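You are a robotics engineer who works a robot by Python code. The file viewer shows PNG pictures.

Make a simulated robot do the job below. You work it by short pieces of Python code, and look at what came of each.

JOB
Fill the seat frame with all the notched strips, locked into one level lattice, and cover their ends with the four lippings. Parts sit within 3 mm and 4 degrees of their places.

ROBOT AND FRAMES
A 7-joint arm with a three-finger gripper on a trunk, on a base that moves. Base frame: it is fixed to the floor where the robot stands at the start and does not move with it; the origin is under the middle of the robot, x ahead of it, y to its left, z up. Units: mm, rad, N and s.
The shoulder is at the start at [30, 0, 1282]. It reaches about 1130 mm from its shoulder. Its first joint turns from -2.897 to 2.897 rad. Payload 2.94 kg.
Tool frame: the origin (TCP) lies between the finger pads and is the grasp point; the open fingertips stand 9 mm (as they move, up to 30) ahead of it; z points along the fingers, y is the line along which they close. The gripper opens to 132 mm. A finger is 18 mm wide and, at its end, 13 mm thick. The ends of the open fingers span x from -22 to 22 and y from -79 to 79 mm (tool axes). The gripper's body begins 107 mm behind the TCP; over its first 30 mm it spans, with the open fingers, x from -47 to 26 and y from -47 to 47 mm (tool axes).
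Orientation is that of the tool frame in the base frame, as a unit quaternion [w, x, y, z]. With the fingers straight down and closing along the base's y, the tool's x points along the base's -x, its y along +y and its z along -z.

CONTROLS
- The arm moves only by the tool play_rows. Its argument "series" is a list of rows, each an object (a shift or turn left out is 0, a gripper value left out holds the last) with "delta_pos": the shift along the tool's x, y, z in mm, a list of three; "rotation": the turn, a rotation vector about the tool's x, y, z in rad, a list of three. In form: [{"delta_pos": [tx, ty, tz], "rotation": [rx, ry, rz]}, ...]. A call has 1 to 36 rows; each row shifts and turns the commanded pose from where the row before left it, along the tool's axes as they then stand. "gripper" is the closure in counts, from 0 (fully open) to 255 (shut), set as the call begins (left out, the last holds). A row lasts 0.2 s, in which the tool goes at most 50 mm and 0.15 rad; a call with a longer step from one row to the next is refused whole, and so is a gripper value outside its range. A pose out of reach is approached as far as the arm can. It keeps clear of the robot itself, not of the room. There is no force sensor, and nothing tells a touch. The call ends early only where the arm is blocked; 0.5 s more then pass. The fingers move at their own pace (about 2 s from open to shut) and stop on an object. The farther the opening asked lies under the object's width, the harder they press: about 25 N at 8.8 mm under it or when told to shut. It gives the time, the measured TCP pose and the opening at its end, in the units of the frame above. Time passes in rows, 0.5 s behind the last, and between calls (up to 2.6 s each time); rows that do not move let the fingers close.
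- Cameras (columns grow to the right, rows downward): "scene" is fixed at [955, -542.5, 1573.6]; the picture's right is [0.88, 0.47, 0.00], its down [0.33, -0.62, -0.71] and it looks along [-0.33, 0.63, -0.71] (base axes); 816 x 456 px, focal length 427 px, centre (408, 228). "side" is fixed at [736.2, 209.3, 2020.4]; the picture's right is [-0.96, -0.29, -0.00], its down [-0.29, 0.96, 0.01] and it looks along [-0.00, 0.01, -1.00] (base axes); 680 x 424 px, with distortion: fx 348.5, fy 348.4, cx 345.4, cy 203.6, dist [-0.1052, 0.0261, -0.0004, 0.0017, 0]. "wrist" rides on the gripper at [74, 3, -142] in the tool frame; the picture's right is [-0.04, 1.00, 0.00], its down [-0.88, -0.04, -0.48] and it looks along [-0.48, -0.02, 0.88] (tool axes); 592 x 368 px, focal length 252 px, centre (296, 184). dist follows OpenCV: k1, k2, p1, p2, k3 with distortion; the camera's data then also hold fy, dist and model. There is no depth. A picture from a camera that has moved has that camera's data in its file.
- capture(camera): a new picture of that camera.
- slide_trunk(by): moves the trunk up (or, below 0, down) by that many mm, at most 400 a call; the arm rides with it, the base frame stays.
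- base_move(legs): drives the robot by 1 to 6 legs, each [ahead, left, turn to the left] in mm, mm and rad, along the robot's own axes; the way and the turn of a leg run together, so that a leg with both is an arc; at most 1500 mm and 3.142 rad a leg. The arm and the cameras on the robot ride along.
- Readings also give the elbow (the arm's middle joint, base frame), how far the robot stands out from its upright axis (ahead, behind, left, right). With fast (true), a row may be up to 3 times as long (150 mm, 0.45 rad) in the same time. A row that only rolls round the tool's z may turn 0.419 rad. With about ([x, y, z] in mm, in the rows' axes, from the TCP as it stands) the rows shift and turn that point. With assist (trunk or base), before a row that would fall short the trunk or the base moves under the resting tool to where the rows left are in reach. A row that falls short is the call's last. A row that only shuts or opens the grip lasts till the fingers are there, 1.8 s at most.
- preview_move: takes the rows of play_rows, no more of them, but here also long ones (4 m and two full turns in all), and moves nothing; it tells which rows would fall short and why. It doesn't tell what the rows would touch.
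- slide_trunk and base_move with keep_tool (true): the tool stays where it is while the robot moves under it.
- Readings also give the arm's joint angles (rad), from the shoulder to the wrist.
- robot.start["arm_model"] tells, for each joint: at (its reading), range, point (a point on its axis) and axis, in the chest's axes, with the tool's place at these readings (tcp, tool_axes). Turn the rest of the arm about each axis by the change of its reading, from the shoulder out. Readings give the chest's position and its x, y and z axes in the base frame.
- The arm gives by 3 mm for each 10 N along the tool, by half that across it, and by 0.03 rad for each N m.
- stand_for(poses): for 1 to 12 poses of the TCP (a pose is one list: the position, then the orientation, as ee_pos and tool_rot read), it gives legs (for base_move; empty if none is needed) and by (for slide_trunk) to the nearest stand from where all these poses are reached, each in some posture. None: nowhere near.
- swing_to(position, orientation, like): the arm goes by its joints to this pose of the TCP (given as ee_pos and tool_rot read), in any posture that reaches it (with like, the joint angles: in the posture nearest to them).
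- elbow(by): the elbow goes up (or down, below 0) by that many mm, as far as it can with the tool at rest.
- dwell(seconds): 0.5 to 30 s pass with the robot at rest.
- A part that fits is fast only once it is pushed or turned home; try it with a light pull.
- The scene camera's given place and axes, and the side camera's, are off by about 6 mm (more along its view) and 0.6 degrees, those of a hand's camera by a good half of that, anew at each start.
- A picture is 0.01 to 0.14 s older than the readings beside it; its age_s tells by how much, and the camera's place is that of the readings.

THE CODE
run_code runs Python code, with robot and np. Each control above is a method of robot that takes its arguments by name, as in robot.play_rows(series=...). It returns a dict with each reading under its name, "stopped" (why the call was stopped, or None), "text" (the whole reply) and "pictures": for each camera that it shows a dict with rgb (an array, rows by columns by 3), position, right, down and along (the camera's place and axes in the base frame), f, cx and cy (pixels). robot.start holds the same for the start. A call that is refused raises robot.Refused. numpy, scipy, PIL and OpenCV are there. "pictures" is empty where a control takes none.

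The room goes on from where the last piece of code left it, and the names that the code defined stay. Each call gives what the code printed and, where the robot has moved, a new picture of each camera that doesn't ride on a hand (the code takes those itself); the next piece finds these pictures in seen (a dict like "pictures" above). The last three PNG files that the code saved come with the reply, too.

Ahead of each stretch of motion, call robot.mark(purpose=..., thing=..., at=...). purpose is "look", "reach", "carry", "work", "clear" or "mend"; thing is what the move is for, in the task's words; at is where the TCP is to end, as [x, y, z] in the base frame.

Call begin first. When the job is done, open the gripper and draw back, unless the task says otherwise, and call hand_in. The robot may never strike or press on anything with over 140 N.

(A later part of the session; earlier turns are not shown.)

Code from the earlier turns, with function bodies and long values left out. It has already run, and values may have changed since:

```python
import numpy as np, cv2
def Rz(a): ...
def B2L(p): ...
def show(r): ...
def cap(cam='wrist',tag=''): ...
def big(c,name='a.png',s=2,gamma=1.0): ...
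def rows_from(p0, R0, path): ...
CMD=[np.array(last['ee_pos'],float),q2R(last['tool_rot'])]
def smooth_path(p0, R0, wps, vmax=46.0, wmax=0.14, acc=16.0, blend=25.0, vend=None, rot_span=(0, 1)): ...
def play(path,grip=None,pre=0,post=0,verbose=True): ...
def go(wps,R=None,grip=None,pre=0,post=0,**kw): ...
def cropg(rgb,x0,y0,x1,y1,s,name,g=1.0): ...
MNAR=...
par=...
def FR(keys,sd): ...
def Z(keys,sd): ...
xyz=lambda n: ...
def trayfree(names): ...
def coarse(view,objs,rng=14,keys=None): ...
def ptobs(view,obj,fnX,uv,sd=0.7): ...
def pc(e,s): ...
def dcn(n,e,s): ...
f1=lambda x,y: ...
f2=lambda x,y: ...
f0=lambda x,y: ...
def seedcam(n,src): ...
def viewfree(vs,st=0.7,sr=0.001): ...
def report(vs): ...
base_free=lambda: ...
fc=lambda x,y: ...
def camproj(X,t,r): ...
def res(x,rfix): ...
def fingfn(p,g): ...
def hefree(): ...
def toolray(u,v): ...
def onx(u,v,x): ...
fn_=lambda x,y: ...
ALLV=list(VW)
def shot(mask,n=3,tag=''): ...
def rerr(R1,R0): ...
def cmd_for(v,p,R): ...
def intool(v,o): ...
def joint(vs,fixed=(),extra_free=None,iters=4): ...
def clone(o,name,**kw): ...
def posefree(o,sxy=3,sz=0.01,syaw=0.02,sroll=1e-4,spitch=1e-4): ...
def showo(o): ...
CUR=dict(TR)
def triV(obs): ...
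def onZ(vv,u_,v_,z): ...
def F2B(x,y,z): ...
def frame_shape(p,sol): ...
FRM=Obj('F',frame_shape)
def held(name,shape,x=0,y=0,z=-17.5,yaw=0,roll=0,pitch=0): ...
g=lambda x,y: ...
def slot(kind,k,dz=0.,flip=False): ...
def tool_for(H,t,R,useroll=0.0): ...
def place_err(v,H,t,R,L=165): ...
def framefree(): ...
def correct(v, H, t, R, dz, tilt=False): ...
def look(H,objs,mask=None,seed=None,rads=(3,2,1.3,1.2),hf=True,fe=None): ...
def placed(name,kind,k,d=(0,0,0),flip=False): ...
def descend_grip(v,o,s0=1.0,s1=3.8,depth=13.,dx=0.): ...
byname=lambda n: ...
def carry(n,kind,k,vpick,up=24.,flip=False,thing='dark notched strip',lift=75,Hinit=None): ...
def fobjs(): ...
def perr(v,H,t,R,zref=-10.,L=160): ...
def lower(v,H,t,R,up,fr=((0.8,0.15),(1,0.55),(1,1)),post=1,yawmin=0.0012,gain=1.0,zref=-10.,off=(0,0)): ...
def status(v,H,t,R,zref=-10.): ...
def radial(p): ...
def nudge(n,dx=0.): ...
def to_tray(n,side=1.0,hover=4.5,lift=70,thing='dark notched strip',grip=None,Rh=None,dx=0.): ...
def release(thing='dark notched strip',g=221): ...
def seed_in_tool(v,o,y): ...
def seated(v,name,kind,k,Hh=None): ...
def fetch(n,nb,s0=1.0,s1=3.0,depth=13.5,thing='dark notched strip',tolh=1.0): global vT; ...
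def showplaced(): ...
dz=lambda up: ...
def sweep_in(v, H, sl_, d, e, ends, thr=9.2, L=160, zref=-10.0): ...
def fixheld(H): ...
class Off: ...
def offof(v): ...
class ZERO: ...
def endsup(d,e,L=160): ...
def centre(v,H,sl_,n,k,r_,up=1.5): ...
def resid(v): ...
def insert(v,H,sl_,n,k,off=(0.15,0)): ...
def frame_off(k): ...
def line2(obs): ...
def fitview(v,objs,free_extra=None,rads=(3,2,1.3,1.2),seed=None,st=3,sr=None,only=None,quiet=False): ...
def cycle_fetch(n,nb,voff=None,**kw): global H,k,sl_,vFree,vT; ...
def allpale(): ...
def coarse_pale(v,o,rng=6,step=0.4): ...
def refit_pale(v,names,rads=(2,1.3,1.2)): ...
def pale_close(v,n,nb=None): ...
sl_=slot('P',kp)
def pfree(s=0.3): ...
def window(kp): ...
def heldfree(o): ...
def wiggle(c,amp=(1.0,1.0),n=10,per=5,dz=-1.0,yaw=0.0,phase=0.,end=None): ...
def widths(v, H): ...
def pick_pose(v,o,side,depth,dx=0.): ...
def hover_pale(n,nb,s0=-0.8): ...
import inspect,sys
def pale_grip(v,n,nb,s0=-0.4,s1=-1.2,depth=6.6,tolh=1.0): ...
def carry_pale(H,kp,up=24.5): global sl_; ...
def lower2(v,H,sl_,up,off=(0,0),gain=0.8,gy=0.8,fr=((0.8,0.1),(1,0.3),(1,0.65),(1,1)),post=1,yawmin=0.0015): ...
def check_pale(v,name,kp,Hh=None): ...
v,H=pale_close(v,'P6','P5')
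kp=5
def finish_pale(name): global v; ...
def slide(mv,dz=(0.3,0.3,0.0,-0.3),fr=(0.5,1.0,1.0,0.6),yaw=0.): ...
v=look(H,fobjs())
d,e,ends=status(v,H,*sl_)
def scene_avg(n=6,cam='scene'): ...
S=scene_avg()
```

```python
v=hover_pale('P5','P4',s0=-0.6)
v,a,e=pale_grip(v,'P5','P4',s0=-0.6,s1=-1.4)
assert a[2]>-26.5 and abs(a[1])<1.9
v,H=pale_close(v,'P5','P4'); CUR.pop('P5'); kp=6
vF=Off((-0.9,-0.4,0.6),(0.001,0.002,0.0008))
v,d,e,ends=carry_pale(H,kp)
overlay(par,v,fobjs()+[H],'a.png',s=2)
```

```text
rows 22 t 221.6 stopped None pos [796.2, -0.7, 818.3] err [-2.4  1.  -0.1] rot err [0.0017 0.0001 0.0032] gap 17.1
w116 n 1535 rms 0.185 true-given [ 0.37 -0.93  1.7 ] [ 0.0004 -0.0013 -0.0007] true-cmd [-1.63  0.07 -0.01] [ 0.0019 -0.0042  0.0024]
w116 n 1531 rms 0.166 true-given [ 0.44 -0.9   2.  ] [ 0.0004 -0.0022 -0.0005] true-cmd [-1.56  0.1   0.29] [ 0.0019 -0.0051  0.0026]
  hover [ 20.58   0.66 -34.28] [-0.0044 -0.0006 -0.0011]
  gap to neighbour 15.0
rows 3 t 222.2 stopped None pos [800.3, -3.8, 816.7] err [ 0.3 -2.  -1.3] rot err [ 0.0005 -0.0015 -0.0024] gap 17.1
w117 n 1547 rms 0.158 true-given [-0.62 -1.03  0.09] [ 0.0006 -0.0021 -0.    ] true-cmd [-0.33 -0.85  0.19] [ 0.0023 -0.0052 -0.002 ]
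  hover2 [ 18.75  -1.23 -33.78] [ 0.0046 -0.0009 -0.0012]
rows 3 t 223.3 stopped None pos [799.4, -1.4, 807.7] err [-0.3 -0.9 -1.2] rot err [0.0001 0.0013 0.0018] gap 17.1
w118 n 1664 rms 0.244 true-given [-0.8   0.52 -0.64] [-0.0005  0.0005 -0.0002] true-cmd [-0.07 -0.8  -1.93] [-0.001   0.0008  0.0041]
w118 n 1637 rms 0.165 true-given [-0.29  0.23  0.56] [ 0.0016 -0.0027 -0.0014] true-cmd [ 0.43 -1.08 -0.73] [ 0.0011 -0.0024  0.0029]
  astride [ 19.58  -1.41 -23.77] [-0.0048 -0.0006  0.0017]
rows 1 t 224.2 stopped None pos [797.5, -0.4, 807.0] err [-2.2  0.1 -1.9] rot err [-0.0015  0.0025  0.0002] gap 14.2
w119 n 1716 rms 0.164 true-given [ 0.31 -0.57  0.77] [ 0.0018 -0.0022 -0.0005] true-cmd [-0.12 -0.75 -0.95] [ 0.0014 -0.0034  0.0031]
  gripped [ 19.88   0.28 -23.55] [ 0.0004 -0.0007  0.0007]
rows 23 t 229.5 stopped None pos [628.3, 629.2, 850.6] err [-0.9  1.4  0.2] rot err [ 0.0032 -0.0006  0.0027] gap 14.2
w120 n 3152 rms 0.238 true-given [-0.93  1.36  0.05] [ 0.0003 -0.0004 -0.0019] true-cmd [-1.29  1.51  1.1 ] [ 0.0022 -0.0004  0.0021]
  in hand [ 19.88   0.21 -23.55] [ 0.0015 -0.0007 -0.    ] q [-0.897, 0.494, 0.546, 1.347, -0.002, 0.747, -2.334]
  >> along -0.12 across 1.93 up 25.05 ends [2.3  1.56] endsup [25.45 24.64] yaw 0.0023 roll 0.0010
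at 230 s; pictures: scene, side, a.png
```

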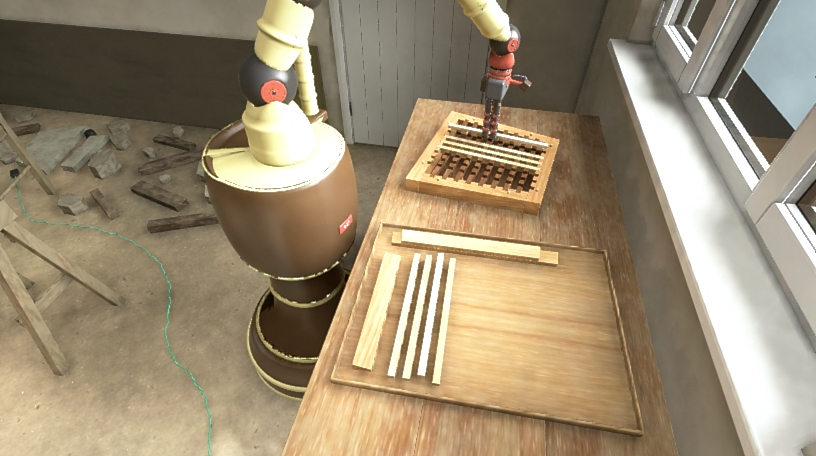

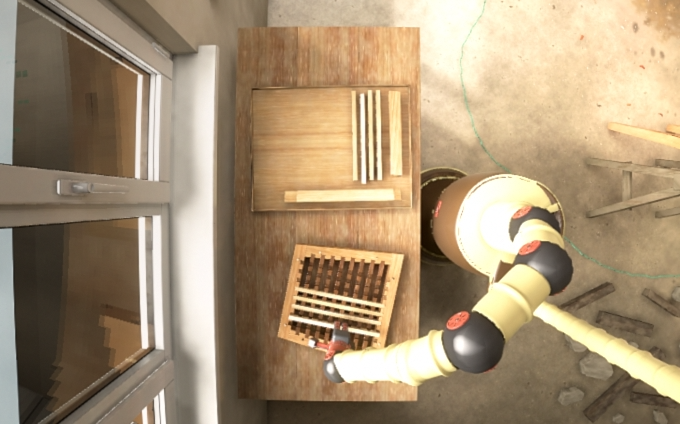

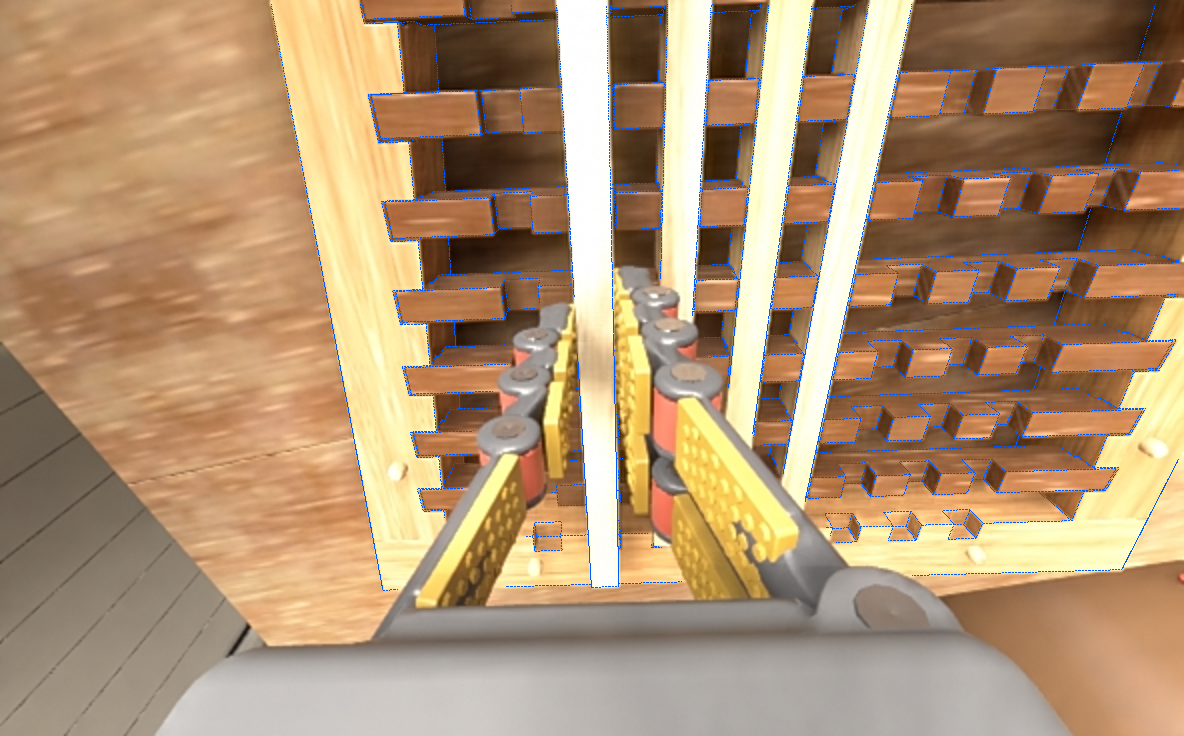

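```python
TYP=np.array([-0.8,-1.0,0.4])
def lower3(v,H,sl_,up,off=(0,0),w=0.25,gy=0.6,fr=((0.9,0.15),(1,0.55),(1,1)),post=1,yawmin=0.002):
    t,R=sl_; d,e,ends=perr(v,H,t,R); cur=v.tool(Dflt(par))[0]-v.cmd[0]
    dp=R@np.array([off[0]-d[0],off[1]-d[1],up-d[2]])+(1-w)*(cur-TYP)
    R_=Rz(-gy*e[2])@v.cmd[1] if abs(e[2])>yawmin else v.cmd[1]; p0=v.cmd[0]; print('  dp',dp.round(2))
    return play([(p0+dp*np.array([a,a,b]),R_) for a,b in fr],post=post)
off=window(kp); off=(off[0],off[1]-0.15)
lower3(v,H,sl_,11.6,off=off)
v=look(H,fobjs()); d,e,ends=status(v,H,*sl_)
```

```text
window along -0.06..0.35 across -0.36..0.43
  dp [  0.1   -0.13 -12.93]
rows 4 t 230.5 stopped None pos [627.9, 626.8, 837.5] err [-1.4 -0.9  0.1] rot err [0.0011 0.0013 0.0041] gap 14.2
w121 n 3327 rms 0.239 true-given [0.3  0.11 0.92] [-0.0004  0.0007  0.0003] true-cmd [-1.14 -0.25  1.68] [0.0016 0.0005 0.0035]
  in hand [ 19.88   0.2  -23.55] [ 0.0015 -0.0007  0.    ] q [-0.895, 0.51, 0.555, 1.344, -0.002, 0.728, -2.335]
  >> along -0.09 across -0.00 up 12.69 ends [ 0.38 -0.39] endsup [12.93 12.44] yaw 0.0024 roll 0.0005
at 231 s; pictures: scene, side
```

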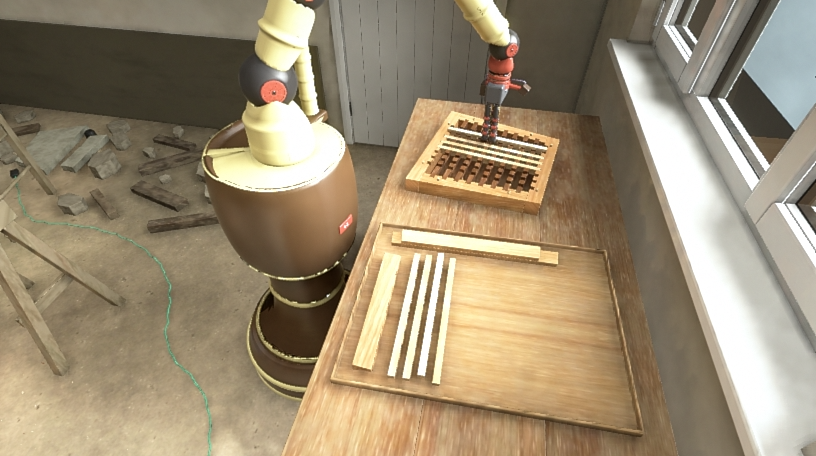

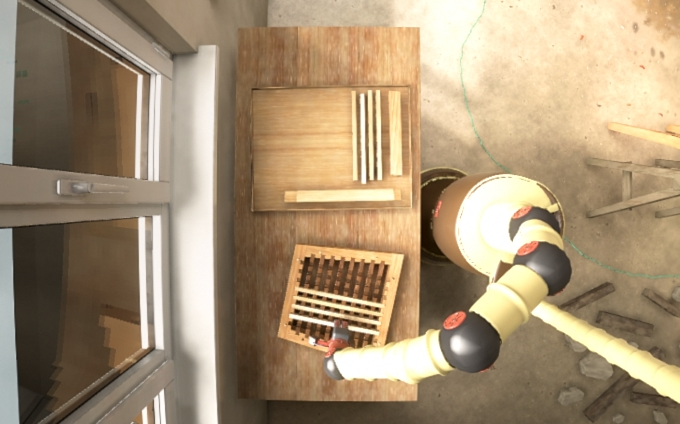

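```python
lower2(v,H,sl_,7.4,off=off,gain=0.6,gy=0.4,fr=((0.9,0.35),(1,0.7),(1,1)))
v=look(H,fobjs()); d,e,ends=status(v,H,*sl_)
if endsup(d,e).max()<8.3: finish_pale('P5')
```

```text
rows 4 t 231.4 stopped None pos [626.9, 627.4, 833.8] err [-2.6 -0.2  1.7] rot err [0.0011 0.0013 0.003 ] gap 14.2
w122 n 3324 rms 0.242 true-given [0.71 0.54 0.45] [ 0.0008 -0.0001 -0.0003] true-cmd [-0.99 -0.29  3.26] [0.0023 0.0019 0.0032]
  in hand [ 19.88   0.2  -23.55] [ 0.0013 -0.0007  0.    ] q [-0.895, 0.517, 0.555, 1.339, 0.0, 0.726, -2.337]
  >> along 0.15 across -0.12 up 8.96 ends [ 0.03 -0.28] endsup [8.99 8.93] yaw 0.0010 roll 0.0013
at 231 s; pictures: scene, side
```

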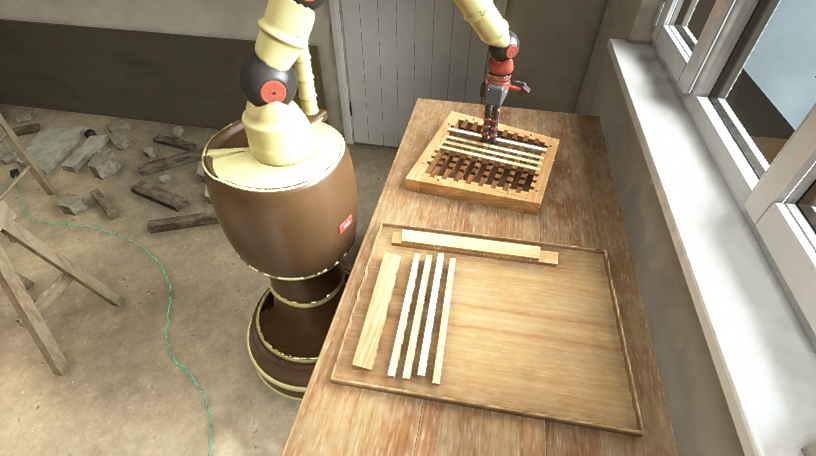

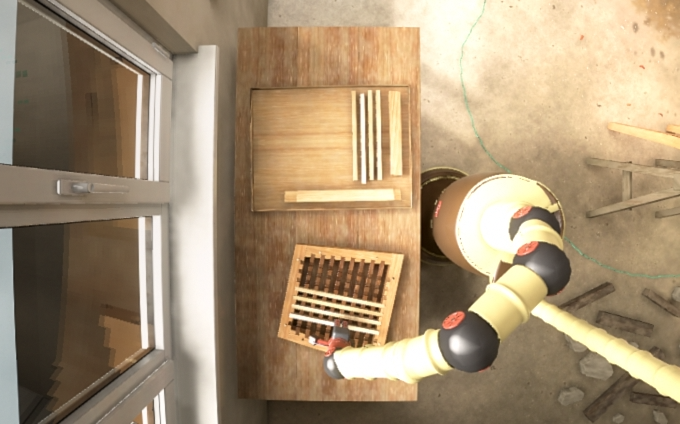

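```python
slide((-1.3,-0.8),dz=(0.4,0.6,0.4,0.0),fr=(0.5,1.0,1.0,0.5))
v=look(H,fobjs()); d,e,ends=status(v,H,*sl_)
if endsup(d,e).max()<8.5 and d[2]<8.1: finish_pale('P5')
```

```text
rows 5 t 232.5 stopped None pos [627.4, 627.4, 833.4] err [-1.5  0.2  1.3] rot err [ 0.0053 -0.0025  0.003 ] gap 14.2
w123 n 3306 rms 0.234 true-given [ 0.36 -0.79  1.05] [ 0.0001  0.0001 -0.003 ] true-cmd [-0.87 -0.18  2.05] [ 0.0057 -0.0018  0.002 ]
  in hand [ 19.88   0.2  -23.55] [ 0.0013 -0.0007 -0.    ] q [-0.895, 0.511, 0.56, 1.346, -0.002, 0.716, -2.334]
  >> along -0.23 across -0.34 up 7.83 ends [-0.38 -0.3 ] endsup [8.5  7.15] yaw -0.0003 roll 0.0044
at 233 s; pictures: scene, side
```

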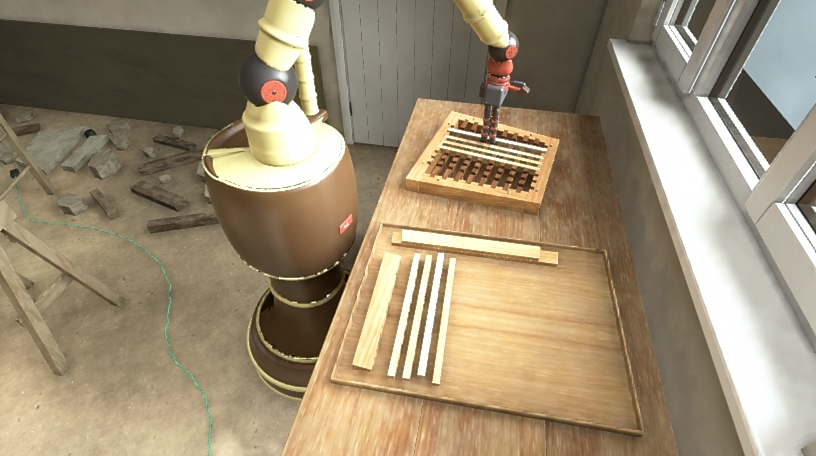

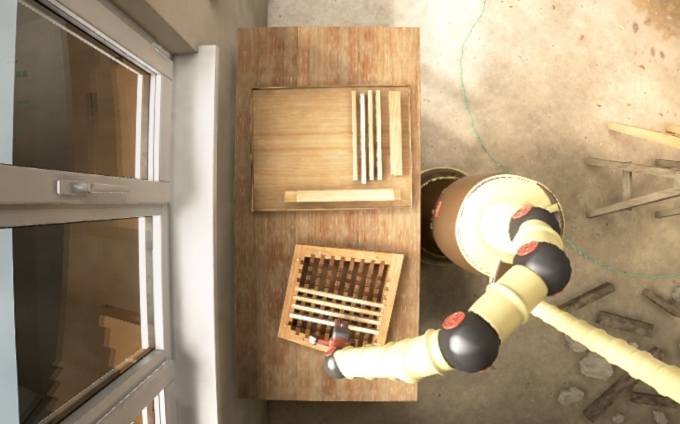

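```python
finish_pale('P5')
S=scene_avg(); cropg(S,425,110,565,180,9,'a.png',g=1.3)
```

```text
rows 1 t 233.4 stopped None pos [627.3, 626.3, 834.3] err [-1.6 -0.9  2.2] rot err [ 0.0052 -0.0005  0.003 ] gap 16.9
w124 n 3121 rms 0.256 true-given [-0.09  0.07  0.13] [ 0.0017 -0.0002 -0.0018] true-cmd [-0.63 -1.01  2.4 ] [0.0056 0.0001 0.0024]
w124 n 3126 rms 0.245 true-given [-0.09  0.08  0.12] [ 0.0016 -0.0002 -0.0018] true-cmd [-0.63 -1.    2.39] [0.0055 0.     0.0023]
  placed P5 [-0.0008, 1.291, 0.0, -0.0028] across -0.22
at 233 s; pictures: scene, side, b.png, a.png
```

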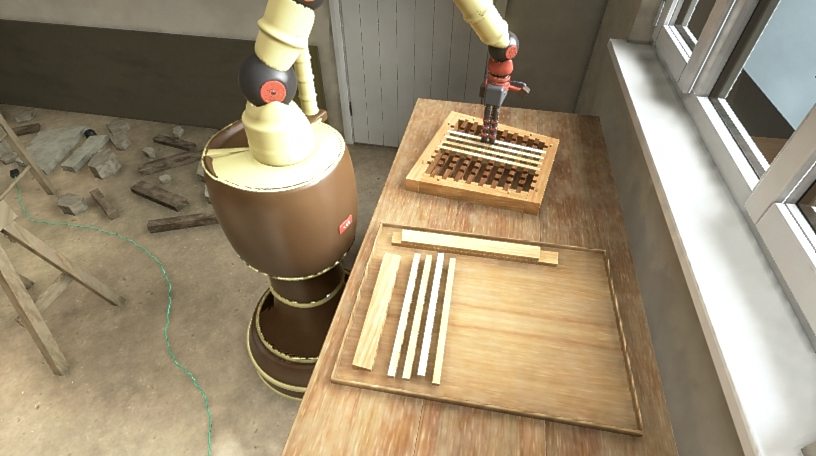

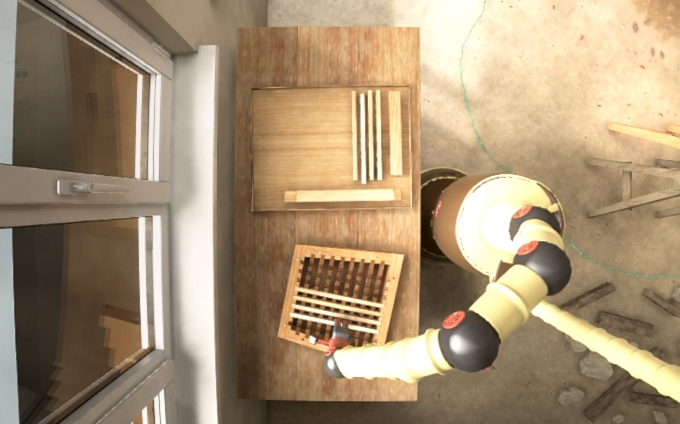

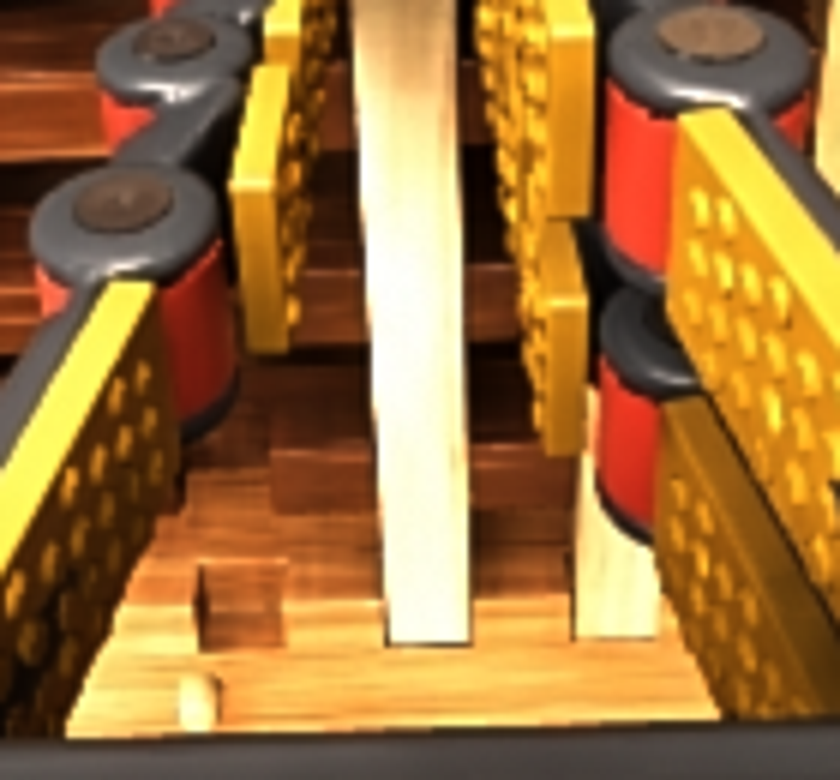

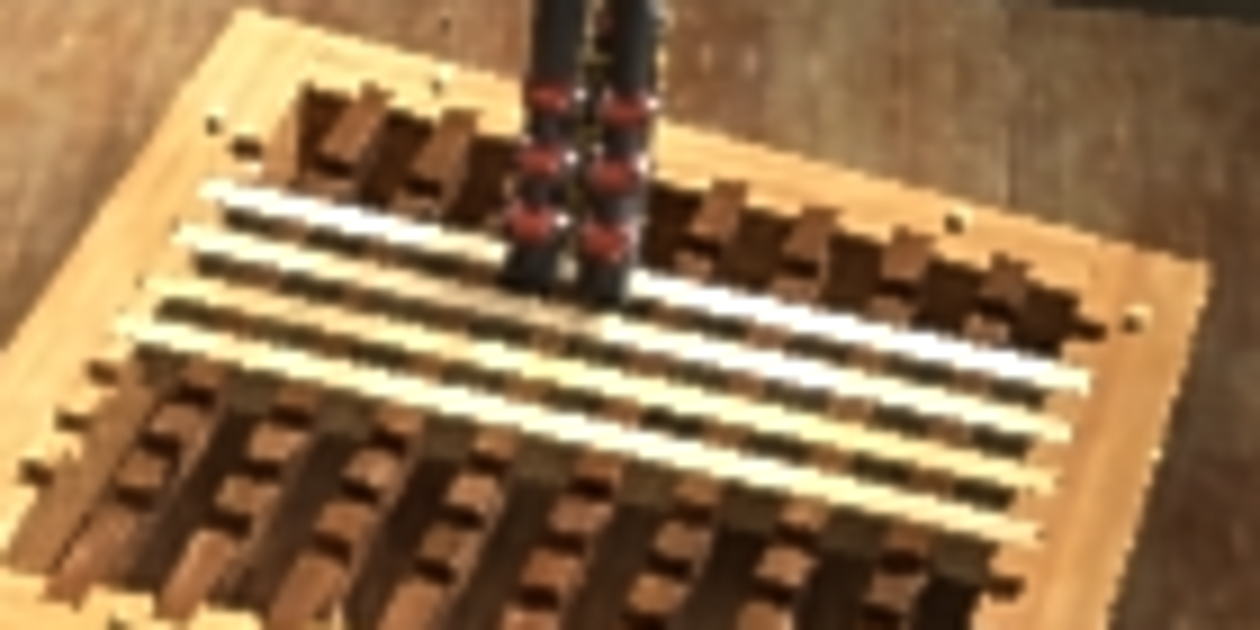

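```python
v=hover_pale('P4','P3',s0=-0.4)
v,a,e=pale_grip(v,'P4','P3',s0=-0.4,s1=-1.1,depth=6.2,tolh=1.2)
assert a[2]>-26.6 and abs(a[1])<1.9
v,H=pale_close(v,'P4','P3'); CUR.pop('P4'); kp=7
vF=Off((-0.85,-0.5,0.9),(0.002,0.001,0.002))
v,d,e,ends=carry_pale(H,kp)
overlay(par,v,fobjs()+[H],'a.png',s=2)
```

```text
rows 23 t 239.1 stopped None pos [771.8, -10.7, 818.7] err [ 0.8 -0.1  0.3] rot err [0.0024 0.0045 0.0002] gap 17.2
w125 n 1095 rms 0.204 true-given [ 0.4  -0.41  0.66] [ 0.0004 -0.0014  0.0006] true-cmd [ 1.4  -1.68  1.64] [0.0044 0.0006 0.0003]
w125 n 1093 rms 0.205 true-given [ 0.56 -0.42  1.05] [ 0.0005 -0.0017  0.0005] true-cmd [ 1.56 -1.69  2.03] [0.0045 0.0003 0.0002]
  hover [ 18.63  -1.27 -35.95] [-0.0024 -0.0047  0.0032]
  gap to neighbour 16.4
rows 3 t 240.1 stopped None pos [769.7, -9.3, 807.6] err [-0.6 -0.1  0.2] rot err [0.0024 0.0045 0.0002] gap 17.2
w126 n 1131 rms 0.183 true-given [ 0.19 -0.32  0.85] [-0.0004 -0.0019 -0.0017] true-cmd [-0.45 -0.69  2.2 ] [0.0039 0.0011 0.0008]
w126 n 1131 rms 0.177 true-given [ 0.16 -0.33  0.89] [ 0.     -0.0024 -0.0019] true-cmd [-0.47 -0.7   2.24] [0.0044 0.0006 0.0007]
  astride [ 21.41   0.53 -25.21] [-0.0032 -0.0047  0.0036]
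rows 1 t 240.8 stopped None pos [769.4, -9.8, 807.1] err [-0.9 -0.6 -0.3] rot err [0.002  0.0073 0.0002] gap 14.1
w127 n 1198 rms 0.192 true-given [ 0.09 -0.46  0.23] [ 0.0005 -0.002  -0.0009] true-cmd [-0.62 -1.06  1.38] [ 0.0038 -0.0003  0.0012]
  gripped [ 21.05   0.19 -24.37] [-0.0002 -0.0039  0.0029]
rows 24 t 246.5 stopped None pos [624.5, 657.4, 849.9] err [-0.4 -2.3 -1. ] rot err [-0.0018  0.0009 -0.0068] gap 14.1
w128 n 2980 rms 0.233 true-given [ 0.63 -0.58 -1.34] [ 0.0008 -0.0016 -0.0026] true-cmd [-0.55 -1.55  0.84] [ 0.0017 -0.0017 -0.0068]
  in hand [ 21.05   0.14 -24.37] [ 0.0005 -0.0039 -0.    ] q [-0.929, 0.548, 0.518, 1.285, 0.0, 0.789, -2.295]
  >> along 0.28 across -1.32 up 24.49 ends [-2.62 -0.03] endsup [24.91 24.07] yaw -0.0081 roll -0.0006
at 246 s; pictures: scene, side, a.png
```

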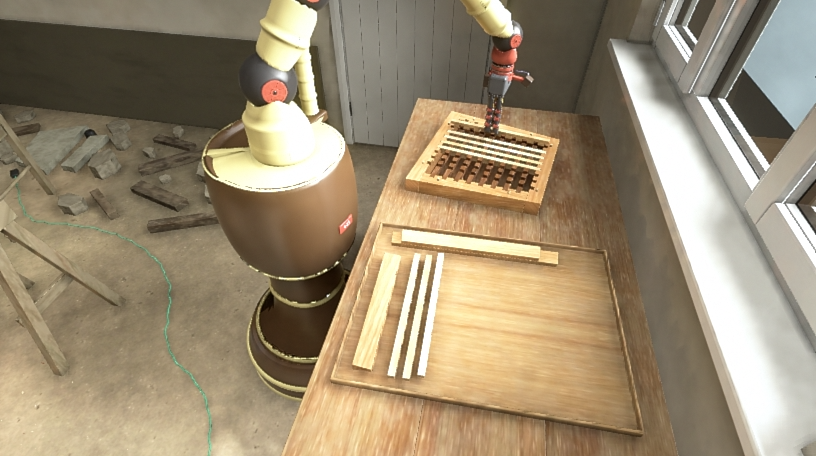

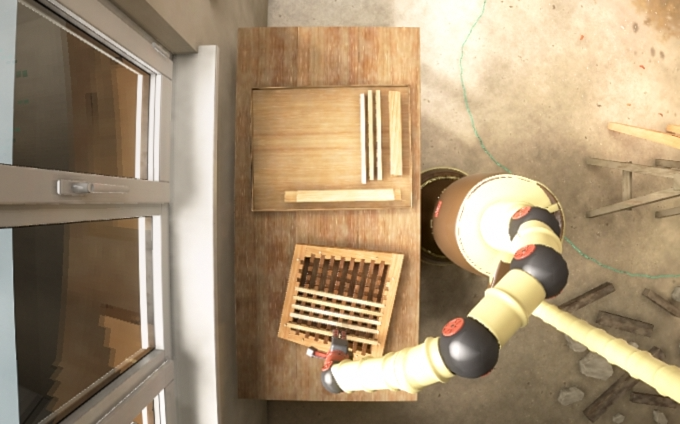

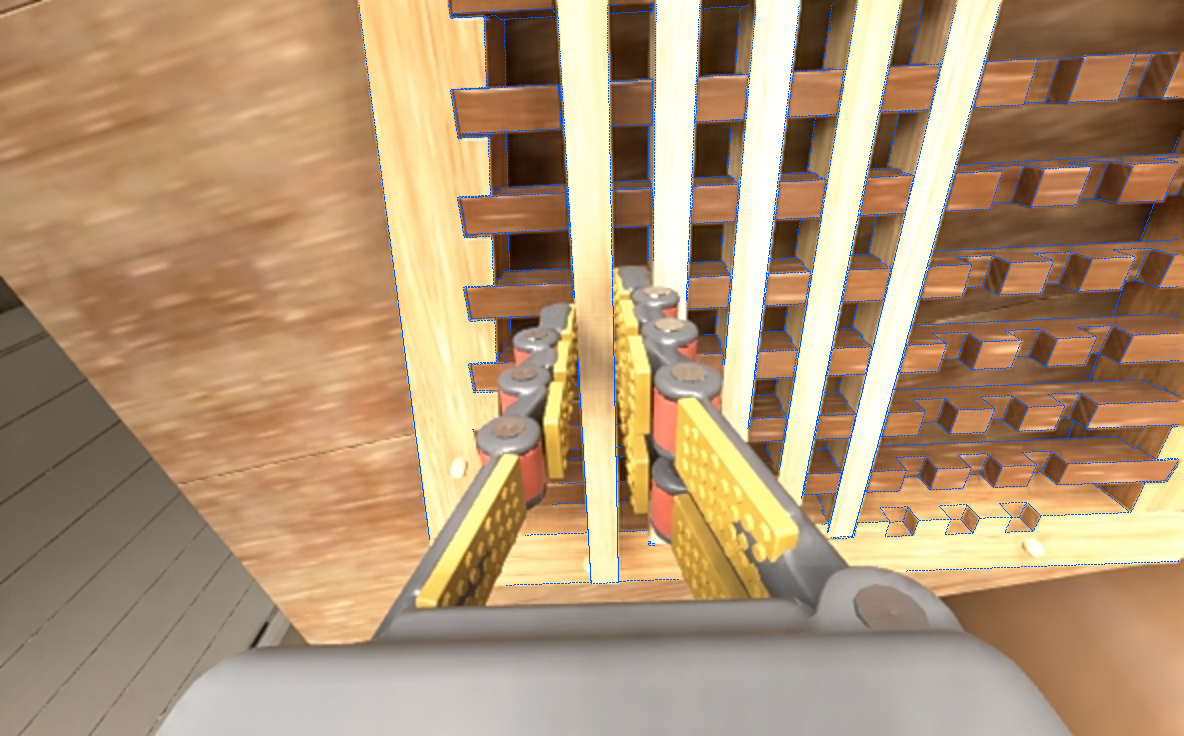

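```python
off=(-0.15,-0.25); TYP=np.array([-0.85,-0.9,1.0])
lower3(v,H,sl_,11.8,off=off,gy=0.55)
v=look(H,fobjs()); d,e,ends=status(v,H,*sl_)
```

```text
dp [ -0.31   0.54 -12.81]
rows 4 t 247.5 stopped None pos [624.6, 659.4, 838.0] err [-0.  -0.8 -0.1] rot err [ 0.0003 -0.001  -0.0032] gap 14.1
w129 n 2971 rms 0.222 true-given [-1.05 -0.55  0.34] [ 0.0013 -0.0001 -0.0016] true-cmd [-0.33 -0.68  1.16] [ 0.0004  0.0001 -0.0023]
  in hand [ 21.05   0.16 -24.37] [ 0.0011 -0.0039 -0.    ] q [-0.93, 0.567, 0.524, 1.274, 0.0, 0.775, -2.302]
  >> along 0.26 across 0.25 up 11.96 ends [0.49 0.01] endsup [12.08 11.85] yaw 0.0015 roll -0.0016
at 248 s; pictures: scene, side
```

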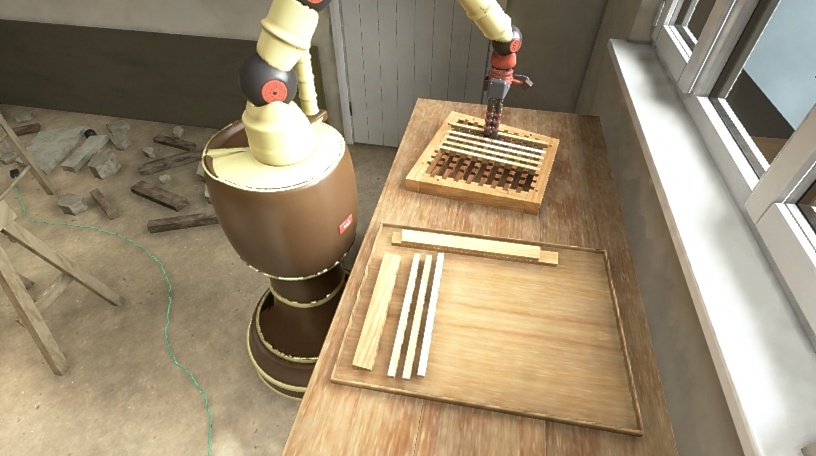

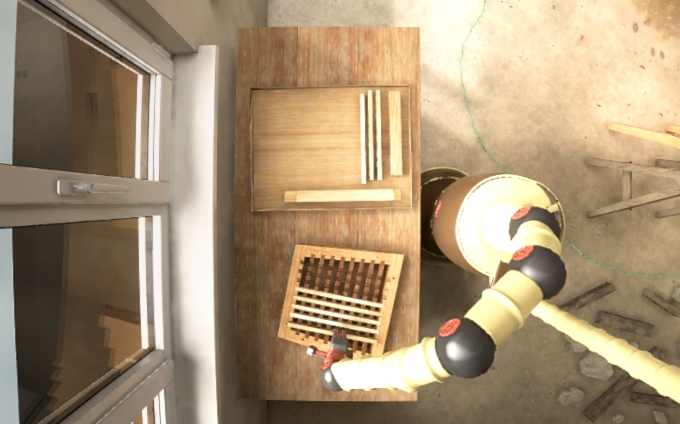

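```python
def seat_pale(name,tgt=6.9):
    global v,d,e,ends
    lower2(v,H,sl_,tgt,off=off,gain=0.9,gy=0.5,fr=((0.9,0.25),(1,0.62),(1,1)))
    v=look(H,fobjs()); d,e,ends=status(v,H,*sl_)
    if not(endsup(d,e).max()<8.55 and d[2]<8.1) and d[2]<9.8:
        m=np.array([off[0]-d[0],off[1]-d[1]]); m=m+m/np.linalg.norm(m)*1.0
        slide(m,dz=(0.3,0.4,0.2,-0.2),fr=(0.5,1.0,1.0,0.5),yaw=-e[2]*1.3 if abs(e[2])>0.002 else 0)
        v=look(H,fobjs()); d,e,ends=status(v,H,*sl_)
    if endsup(d,e).max()<8.55 and d[2]<8.1:
        finish_pale(name); S=scene_avg(); cropg(S,415,105,565,205,8,'a.png',g=1.3); return True
    return False
print(seat_pale('P4'))
```

```text
rows 4 t 248.4 stopped None pos [624.7, 660.4, 835.7] err [0.4 0.6 2.6] rot err [-0.0018  0.0009 -0.0032] gap 14.1
w130 n 3040 rms 0.223 true-given [-1.96  0.94  0.33] [0.0013 0.0004 0.0004] true-cmd [ 0.52 -0.33  3.39] [-0.0001  0.0016 -0.0026]
  in hand [ 21.05   0.15 -24.37] [ 0.0016 -0.0039 -0.    ] q [-0.929, 0.576, 0.524, 1.269, 0.0, 0.775, -2.304]
  >> along 0.73 across 0.04 up 9.10 ends [ 0.31 -0.23] endsup [8.97 9.23] yaw 0.0017 roll -0.0020
rows 5 t 249.5 stopped None pos [622.9, 659.9, 833.9] err [-0.5  0.5  1. ] rot err [ 0.0003 -0.001  -0.0032] gap 14.1
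w131 n 2500 rms 0.248 true-given [ 0.04  1.01 -0.86] [ 0.0013 -0.0015 -0.0006] true-cmd [-0.51 -0.62  1.4 ] [ 0.0021 -0.0016 -0.004 ]
  in hand [ 21.05   0.16 -24.37] [ 0.0017 -0.0039 -0.    ] q [-0.93, 0.569, 0.529, 1.278, 0.0, 0.763, -2.3]
  >> along -1.13 across -0.40 up 6.97 ends [-0.35 -0.46] endsup [7.39 6.56] yaw 0.0004 roll -0.0001
rows 1 t 250.7 stopped None pos [623.6, 657.8, 834.2] err [ 0.2 -1.6  1.3] rot err [-0.0017 -0.0011 -0.0032] gap 17.3
w132 n 2775 rms 0.285 true-given [0.06 0.5  0.  ] [-0.0007  0.001  -0.0023] true-cmd [ 0.78 -0.64  1.57] [ 0.0017  0.0011 -0.0052]
w132 n 2808 rms 0.271 true-given [0.06 0.51 0.01] [-0.0008  0.001  -0.0023] true-cmd [ 0.78 -0.64  1.57] [ 0.0016  0.0012 -0.0053]
  placed P4 [-0.0702, 1.4682, -0.0002, -0.002] across -0.03
True
at 251 s; pictures: scene, side, b.png, a.png
```

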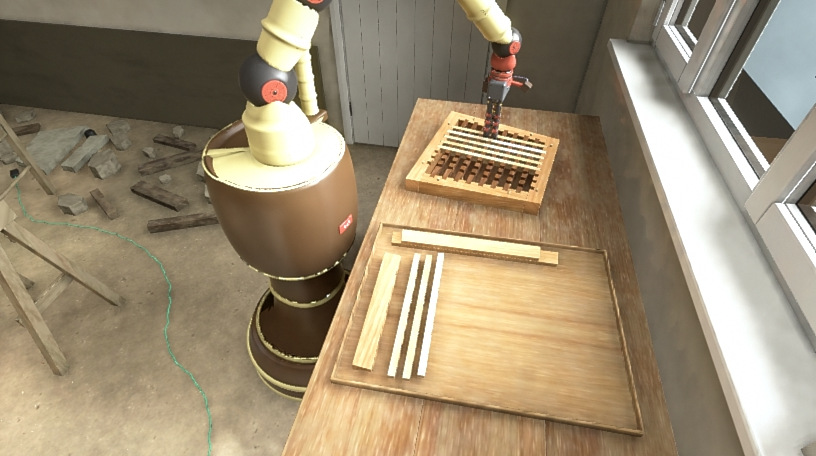

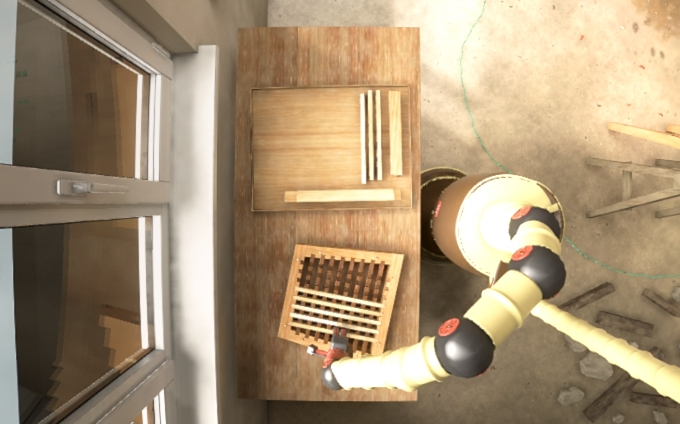

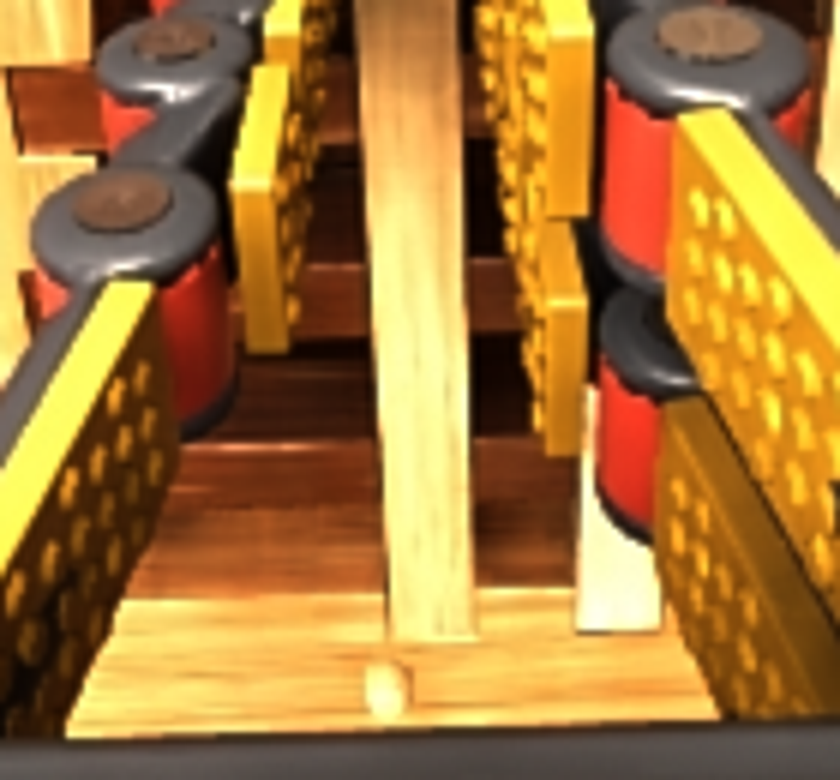

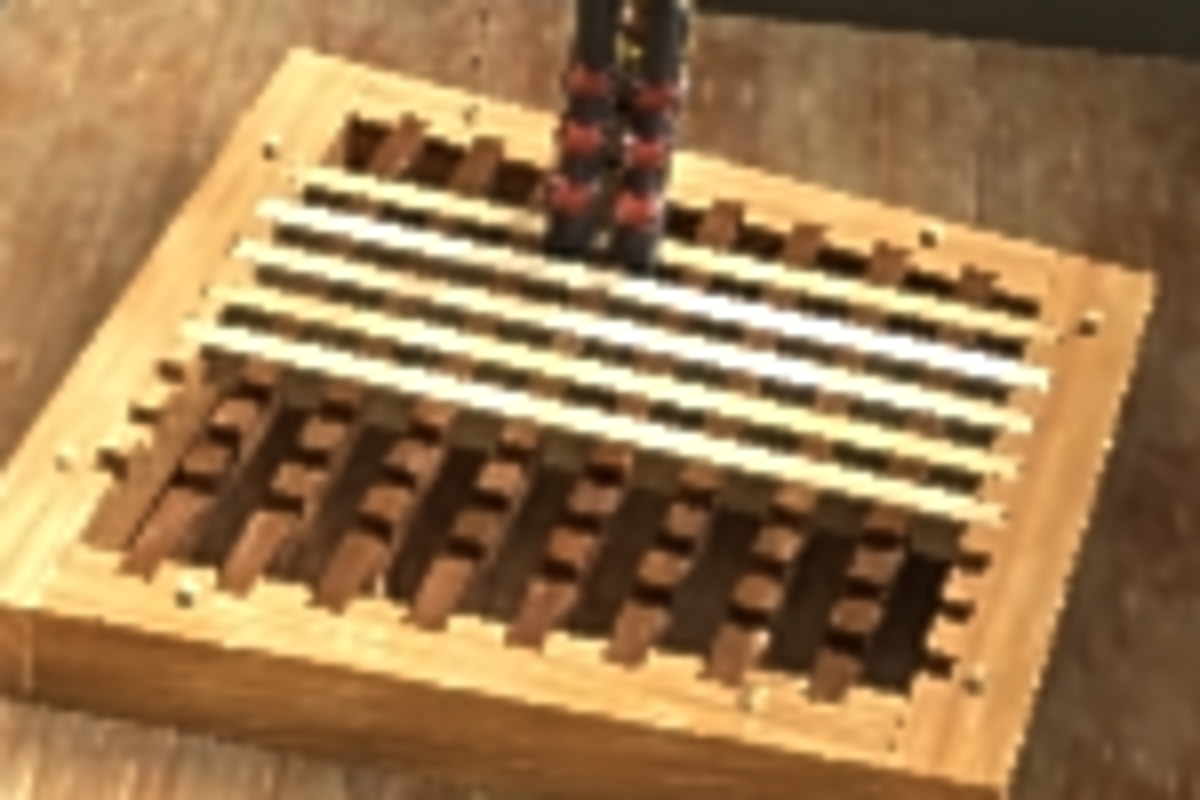

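```python
showplaced()
fitview(v,fobjs(),pfree(0.5),rads=(2,1.5,1.2))
showplaced()
overlay(par,v,fobjs(),'a.png',s=2)
```

```text
D1 along -0.02 across 0.17 z -0.14 yaw 0.0004
    D2 along 0.07 across 0.50 z -0.06 yaw -0.0005
    D3 along 0.11 across 0.05 z -0.09 yaw -0.0006
    D4 along -0.24 across -0.22 z -0.06 yaw 0.0003
    D5 along 0.06 across 0.27 z -0.14 yaw -0.0005
    D6 along -0.23 across 0.26 z -0.08 yaw -0.0012
    D7 along 0.17 across 0.10 z -0.08 yaw -0.0003
    D8 along 0.16 across 0.38 z -0.09 yaw 0.0000
    P8 along 0.00 across -0.10 z -0.10 yaw 0.0007
    P7 along -0.02 across 0.18 z -0.10 yaw 0.0004
    P6 along 0.19 across -0.07 z -0.10 yaw 0.0015
    P5 along -0.00 across -0.22 z -0.10 yaw 0.0000
    P4 along -0.07 across -0.03 z -0.10 yaw -0.0002
w132 n 2788 rms 0.206 true-given [-0.18  0.42  0.13] [-0.0005  0.0006 -0.0015] true-cmd [ 0.54 -0.72  1.7 ] [ 0.0019  0.0007 -0.0044]
    D1 along 0.12 across 0.07 z -0.13 yaw -0.0004
    D2 along 0.03 across 0.32 z -0.05 yaw 0.0014
    D3 along 0.18 across -0.14 z -0.08 yaw 0.0003
    D4 along -0.24 across -0.22 z -0.06 yaw 0.0003
    D5 along 0.49 across 0.28 z -0.14 yaw -0.0005
    D6 along -0.22 across 0.01 z -0.08 yaw -0.0008
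    D7 along 0.09 across 0.05 z -0.08 yaw -0.0004
    D8 along 0.05 across 0.18 z -0.09 yaw 0.0009
    P8 along 0.14 across -0.17 z -0.10 yaw 0.0011
    P7 along 0.51 across -0.12 z -0.11 yaw 0.0012
    P6 along 0.31 across -0.13 z -0.10 yaw 0.0022
    P5 along -0.00 across -0.07 z -0.10 yaw -0.0003
    P4 along -0.07 across -0.04 z -0.10 yaw 0.0005
at 251 s; pictures: a.png
```

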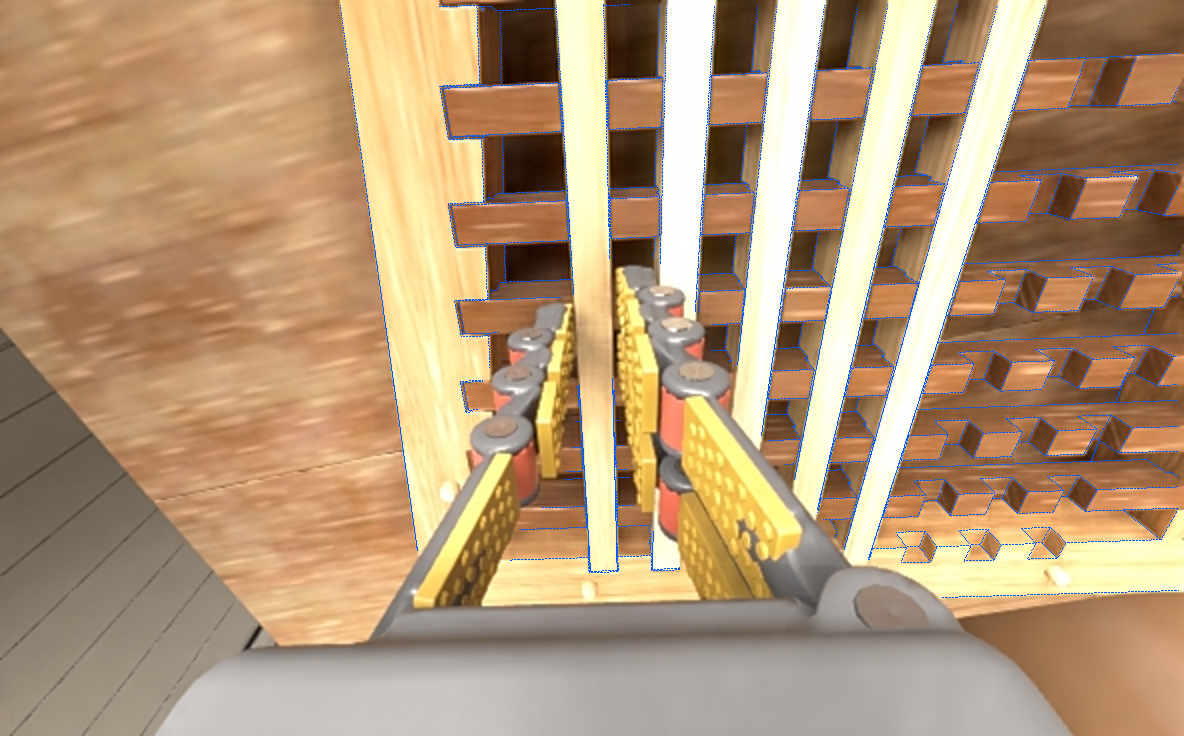

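```python
vT=Off((0.1,-0.5,0.5),(0.003,0,0))
v=hover_pale('P3','P2',s0=-0.9)
overlay(par,v,list(CUR.values()),'a.png',s=2)
print([ (n,intool(v,o)[0].round(1),intool(v,o)[1].round(4)) for n,o in CUR.items()])
```

```text
rows 23 t 256.1 stopped None pos [737.6, -7.2, 817.5] err [-1.4  1.7 -1.9] rot err [0.0026 0.0028 0.    ] gap 17.3
w133 n 715 rms 0.226 true-given [ 0.08 -0.01  1.05] [ 0.     -0.0004  0.0004] true-cmd [-1.42 -0.12  0.98] [ 0.0029  0.     -0.0005]
w133 n 716 rms 0.217 true-given [ 0.41 -0.24  1.68] [-0.0002 -0.0002  0.0003] true-cmd [-1.1  -0.35  1.61] [ 0.0026  0.0002 -0.0006]
  hover [ 20.49   0.43 -36.61] [0.0003 0.0003 0.0003]
  gap to neighbour 13.9
[('P1', array([ 32.5, -56.5, -36.6]), array([0.0011, 0.0003, 0.0003])), ('P2', array([ 31.7, -27.4, -36.6]), array([0.0005, 0.0003, 0.0003])), ('P3', array([ 20.5,   0.4, -36.6]), array([0.0003, 0.0003, 0.0003]))]
at 256 s; pictures: scene, side, a.png
```

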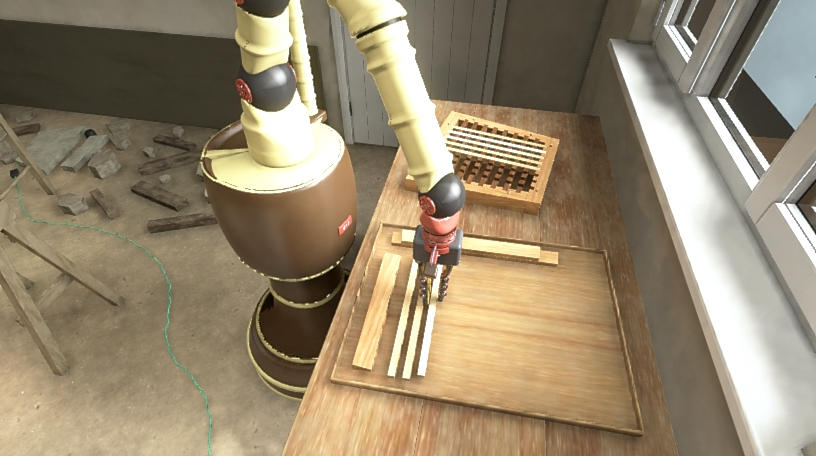

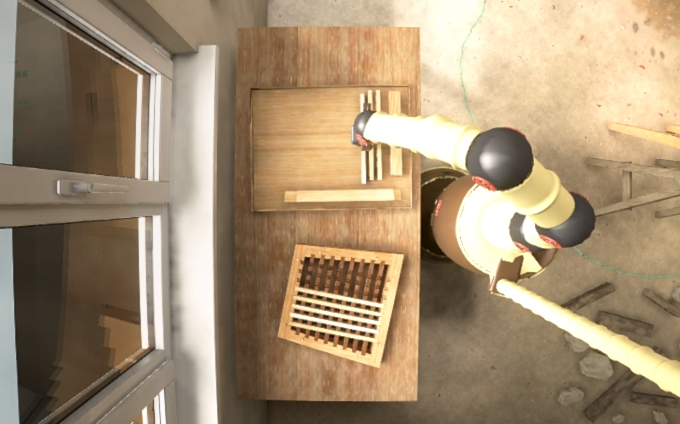

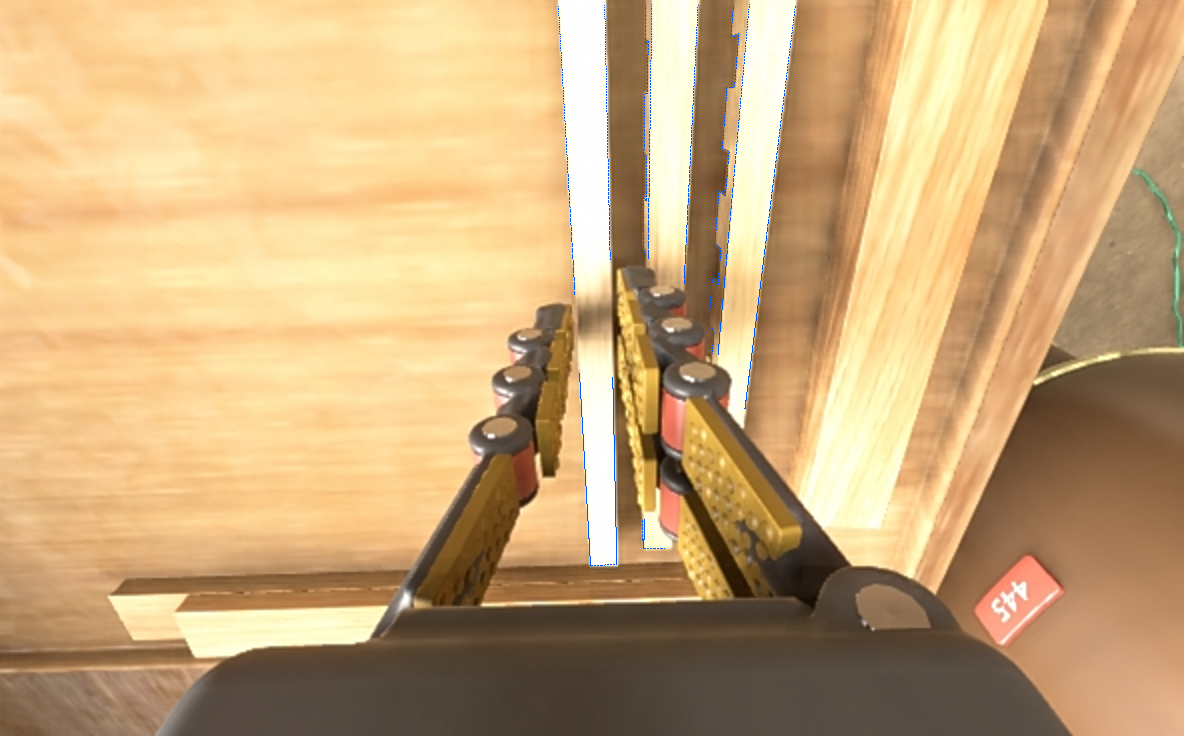

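```python
P_=Dflt(par)
for w in ALLV:
    if not hasattr(w,'objs'): continue
    pt,Rt=w.tool(P_)
    if FRM in w.objs: continue
    l=B2L(*pt) if True else None
    print(w.name,np.round(l).astype(int),'hd %.0f'%np.degrees(np.arctan2(Rt[1,0],Rt[0,0])),len(w.objs),end=' | ')
print(); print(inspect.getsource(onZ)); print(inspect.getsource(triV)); print(par['ztray'],[ (k,round(par[k],3)) for k in par if '.' not in k])
print(CUR['P3'].zkey,[par[CUR['P3'].name+'.'+a] for a in 'xyz'])
```

```text
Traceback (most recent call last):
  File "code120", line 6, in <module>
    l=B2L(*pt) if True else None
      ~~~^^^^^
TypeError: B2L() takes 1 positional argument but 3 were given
at 256 s; pictures: none, as the robot has not moved
```

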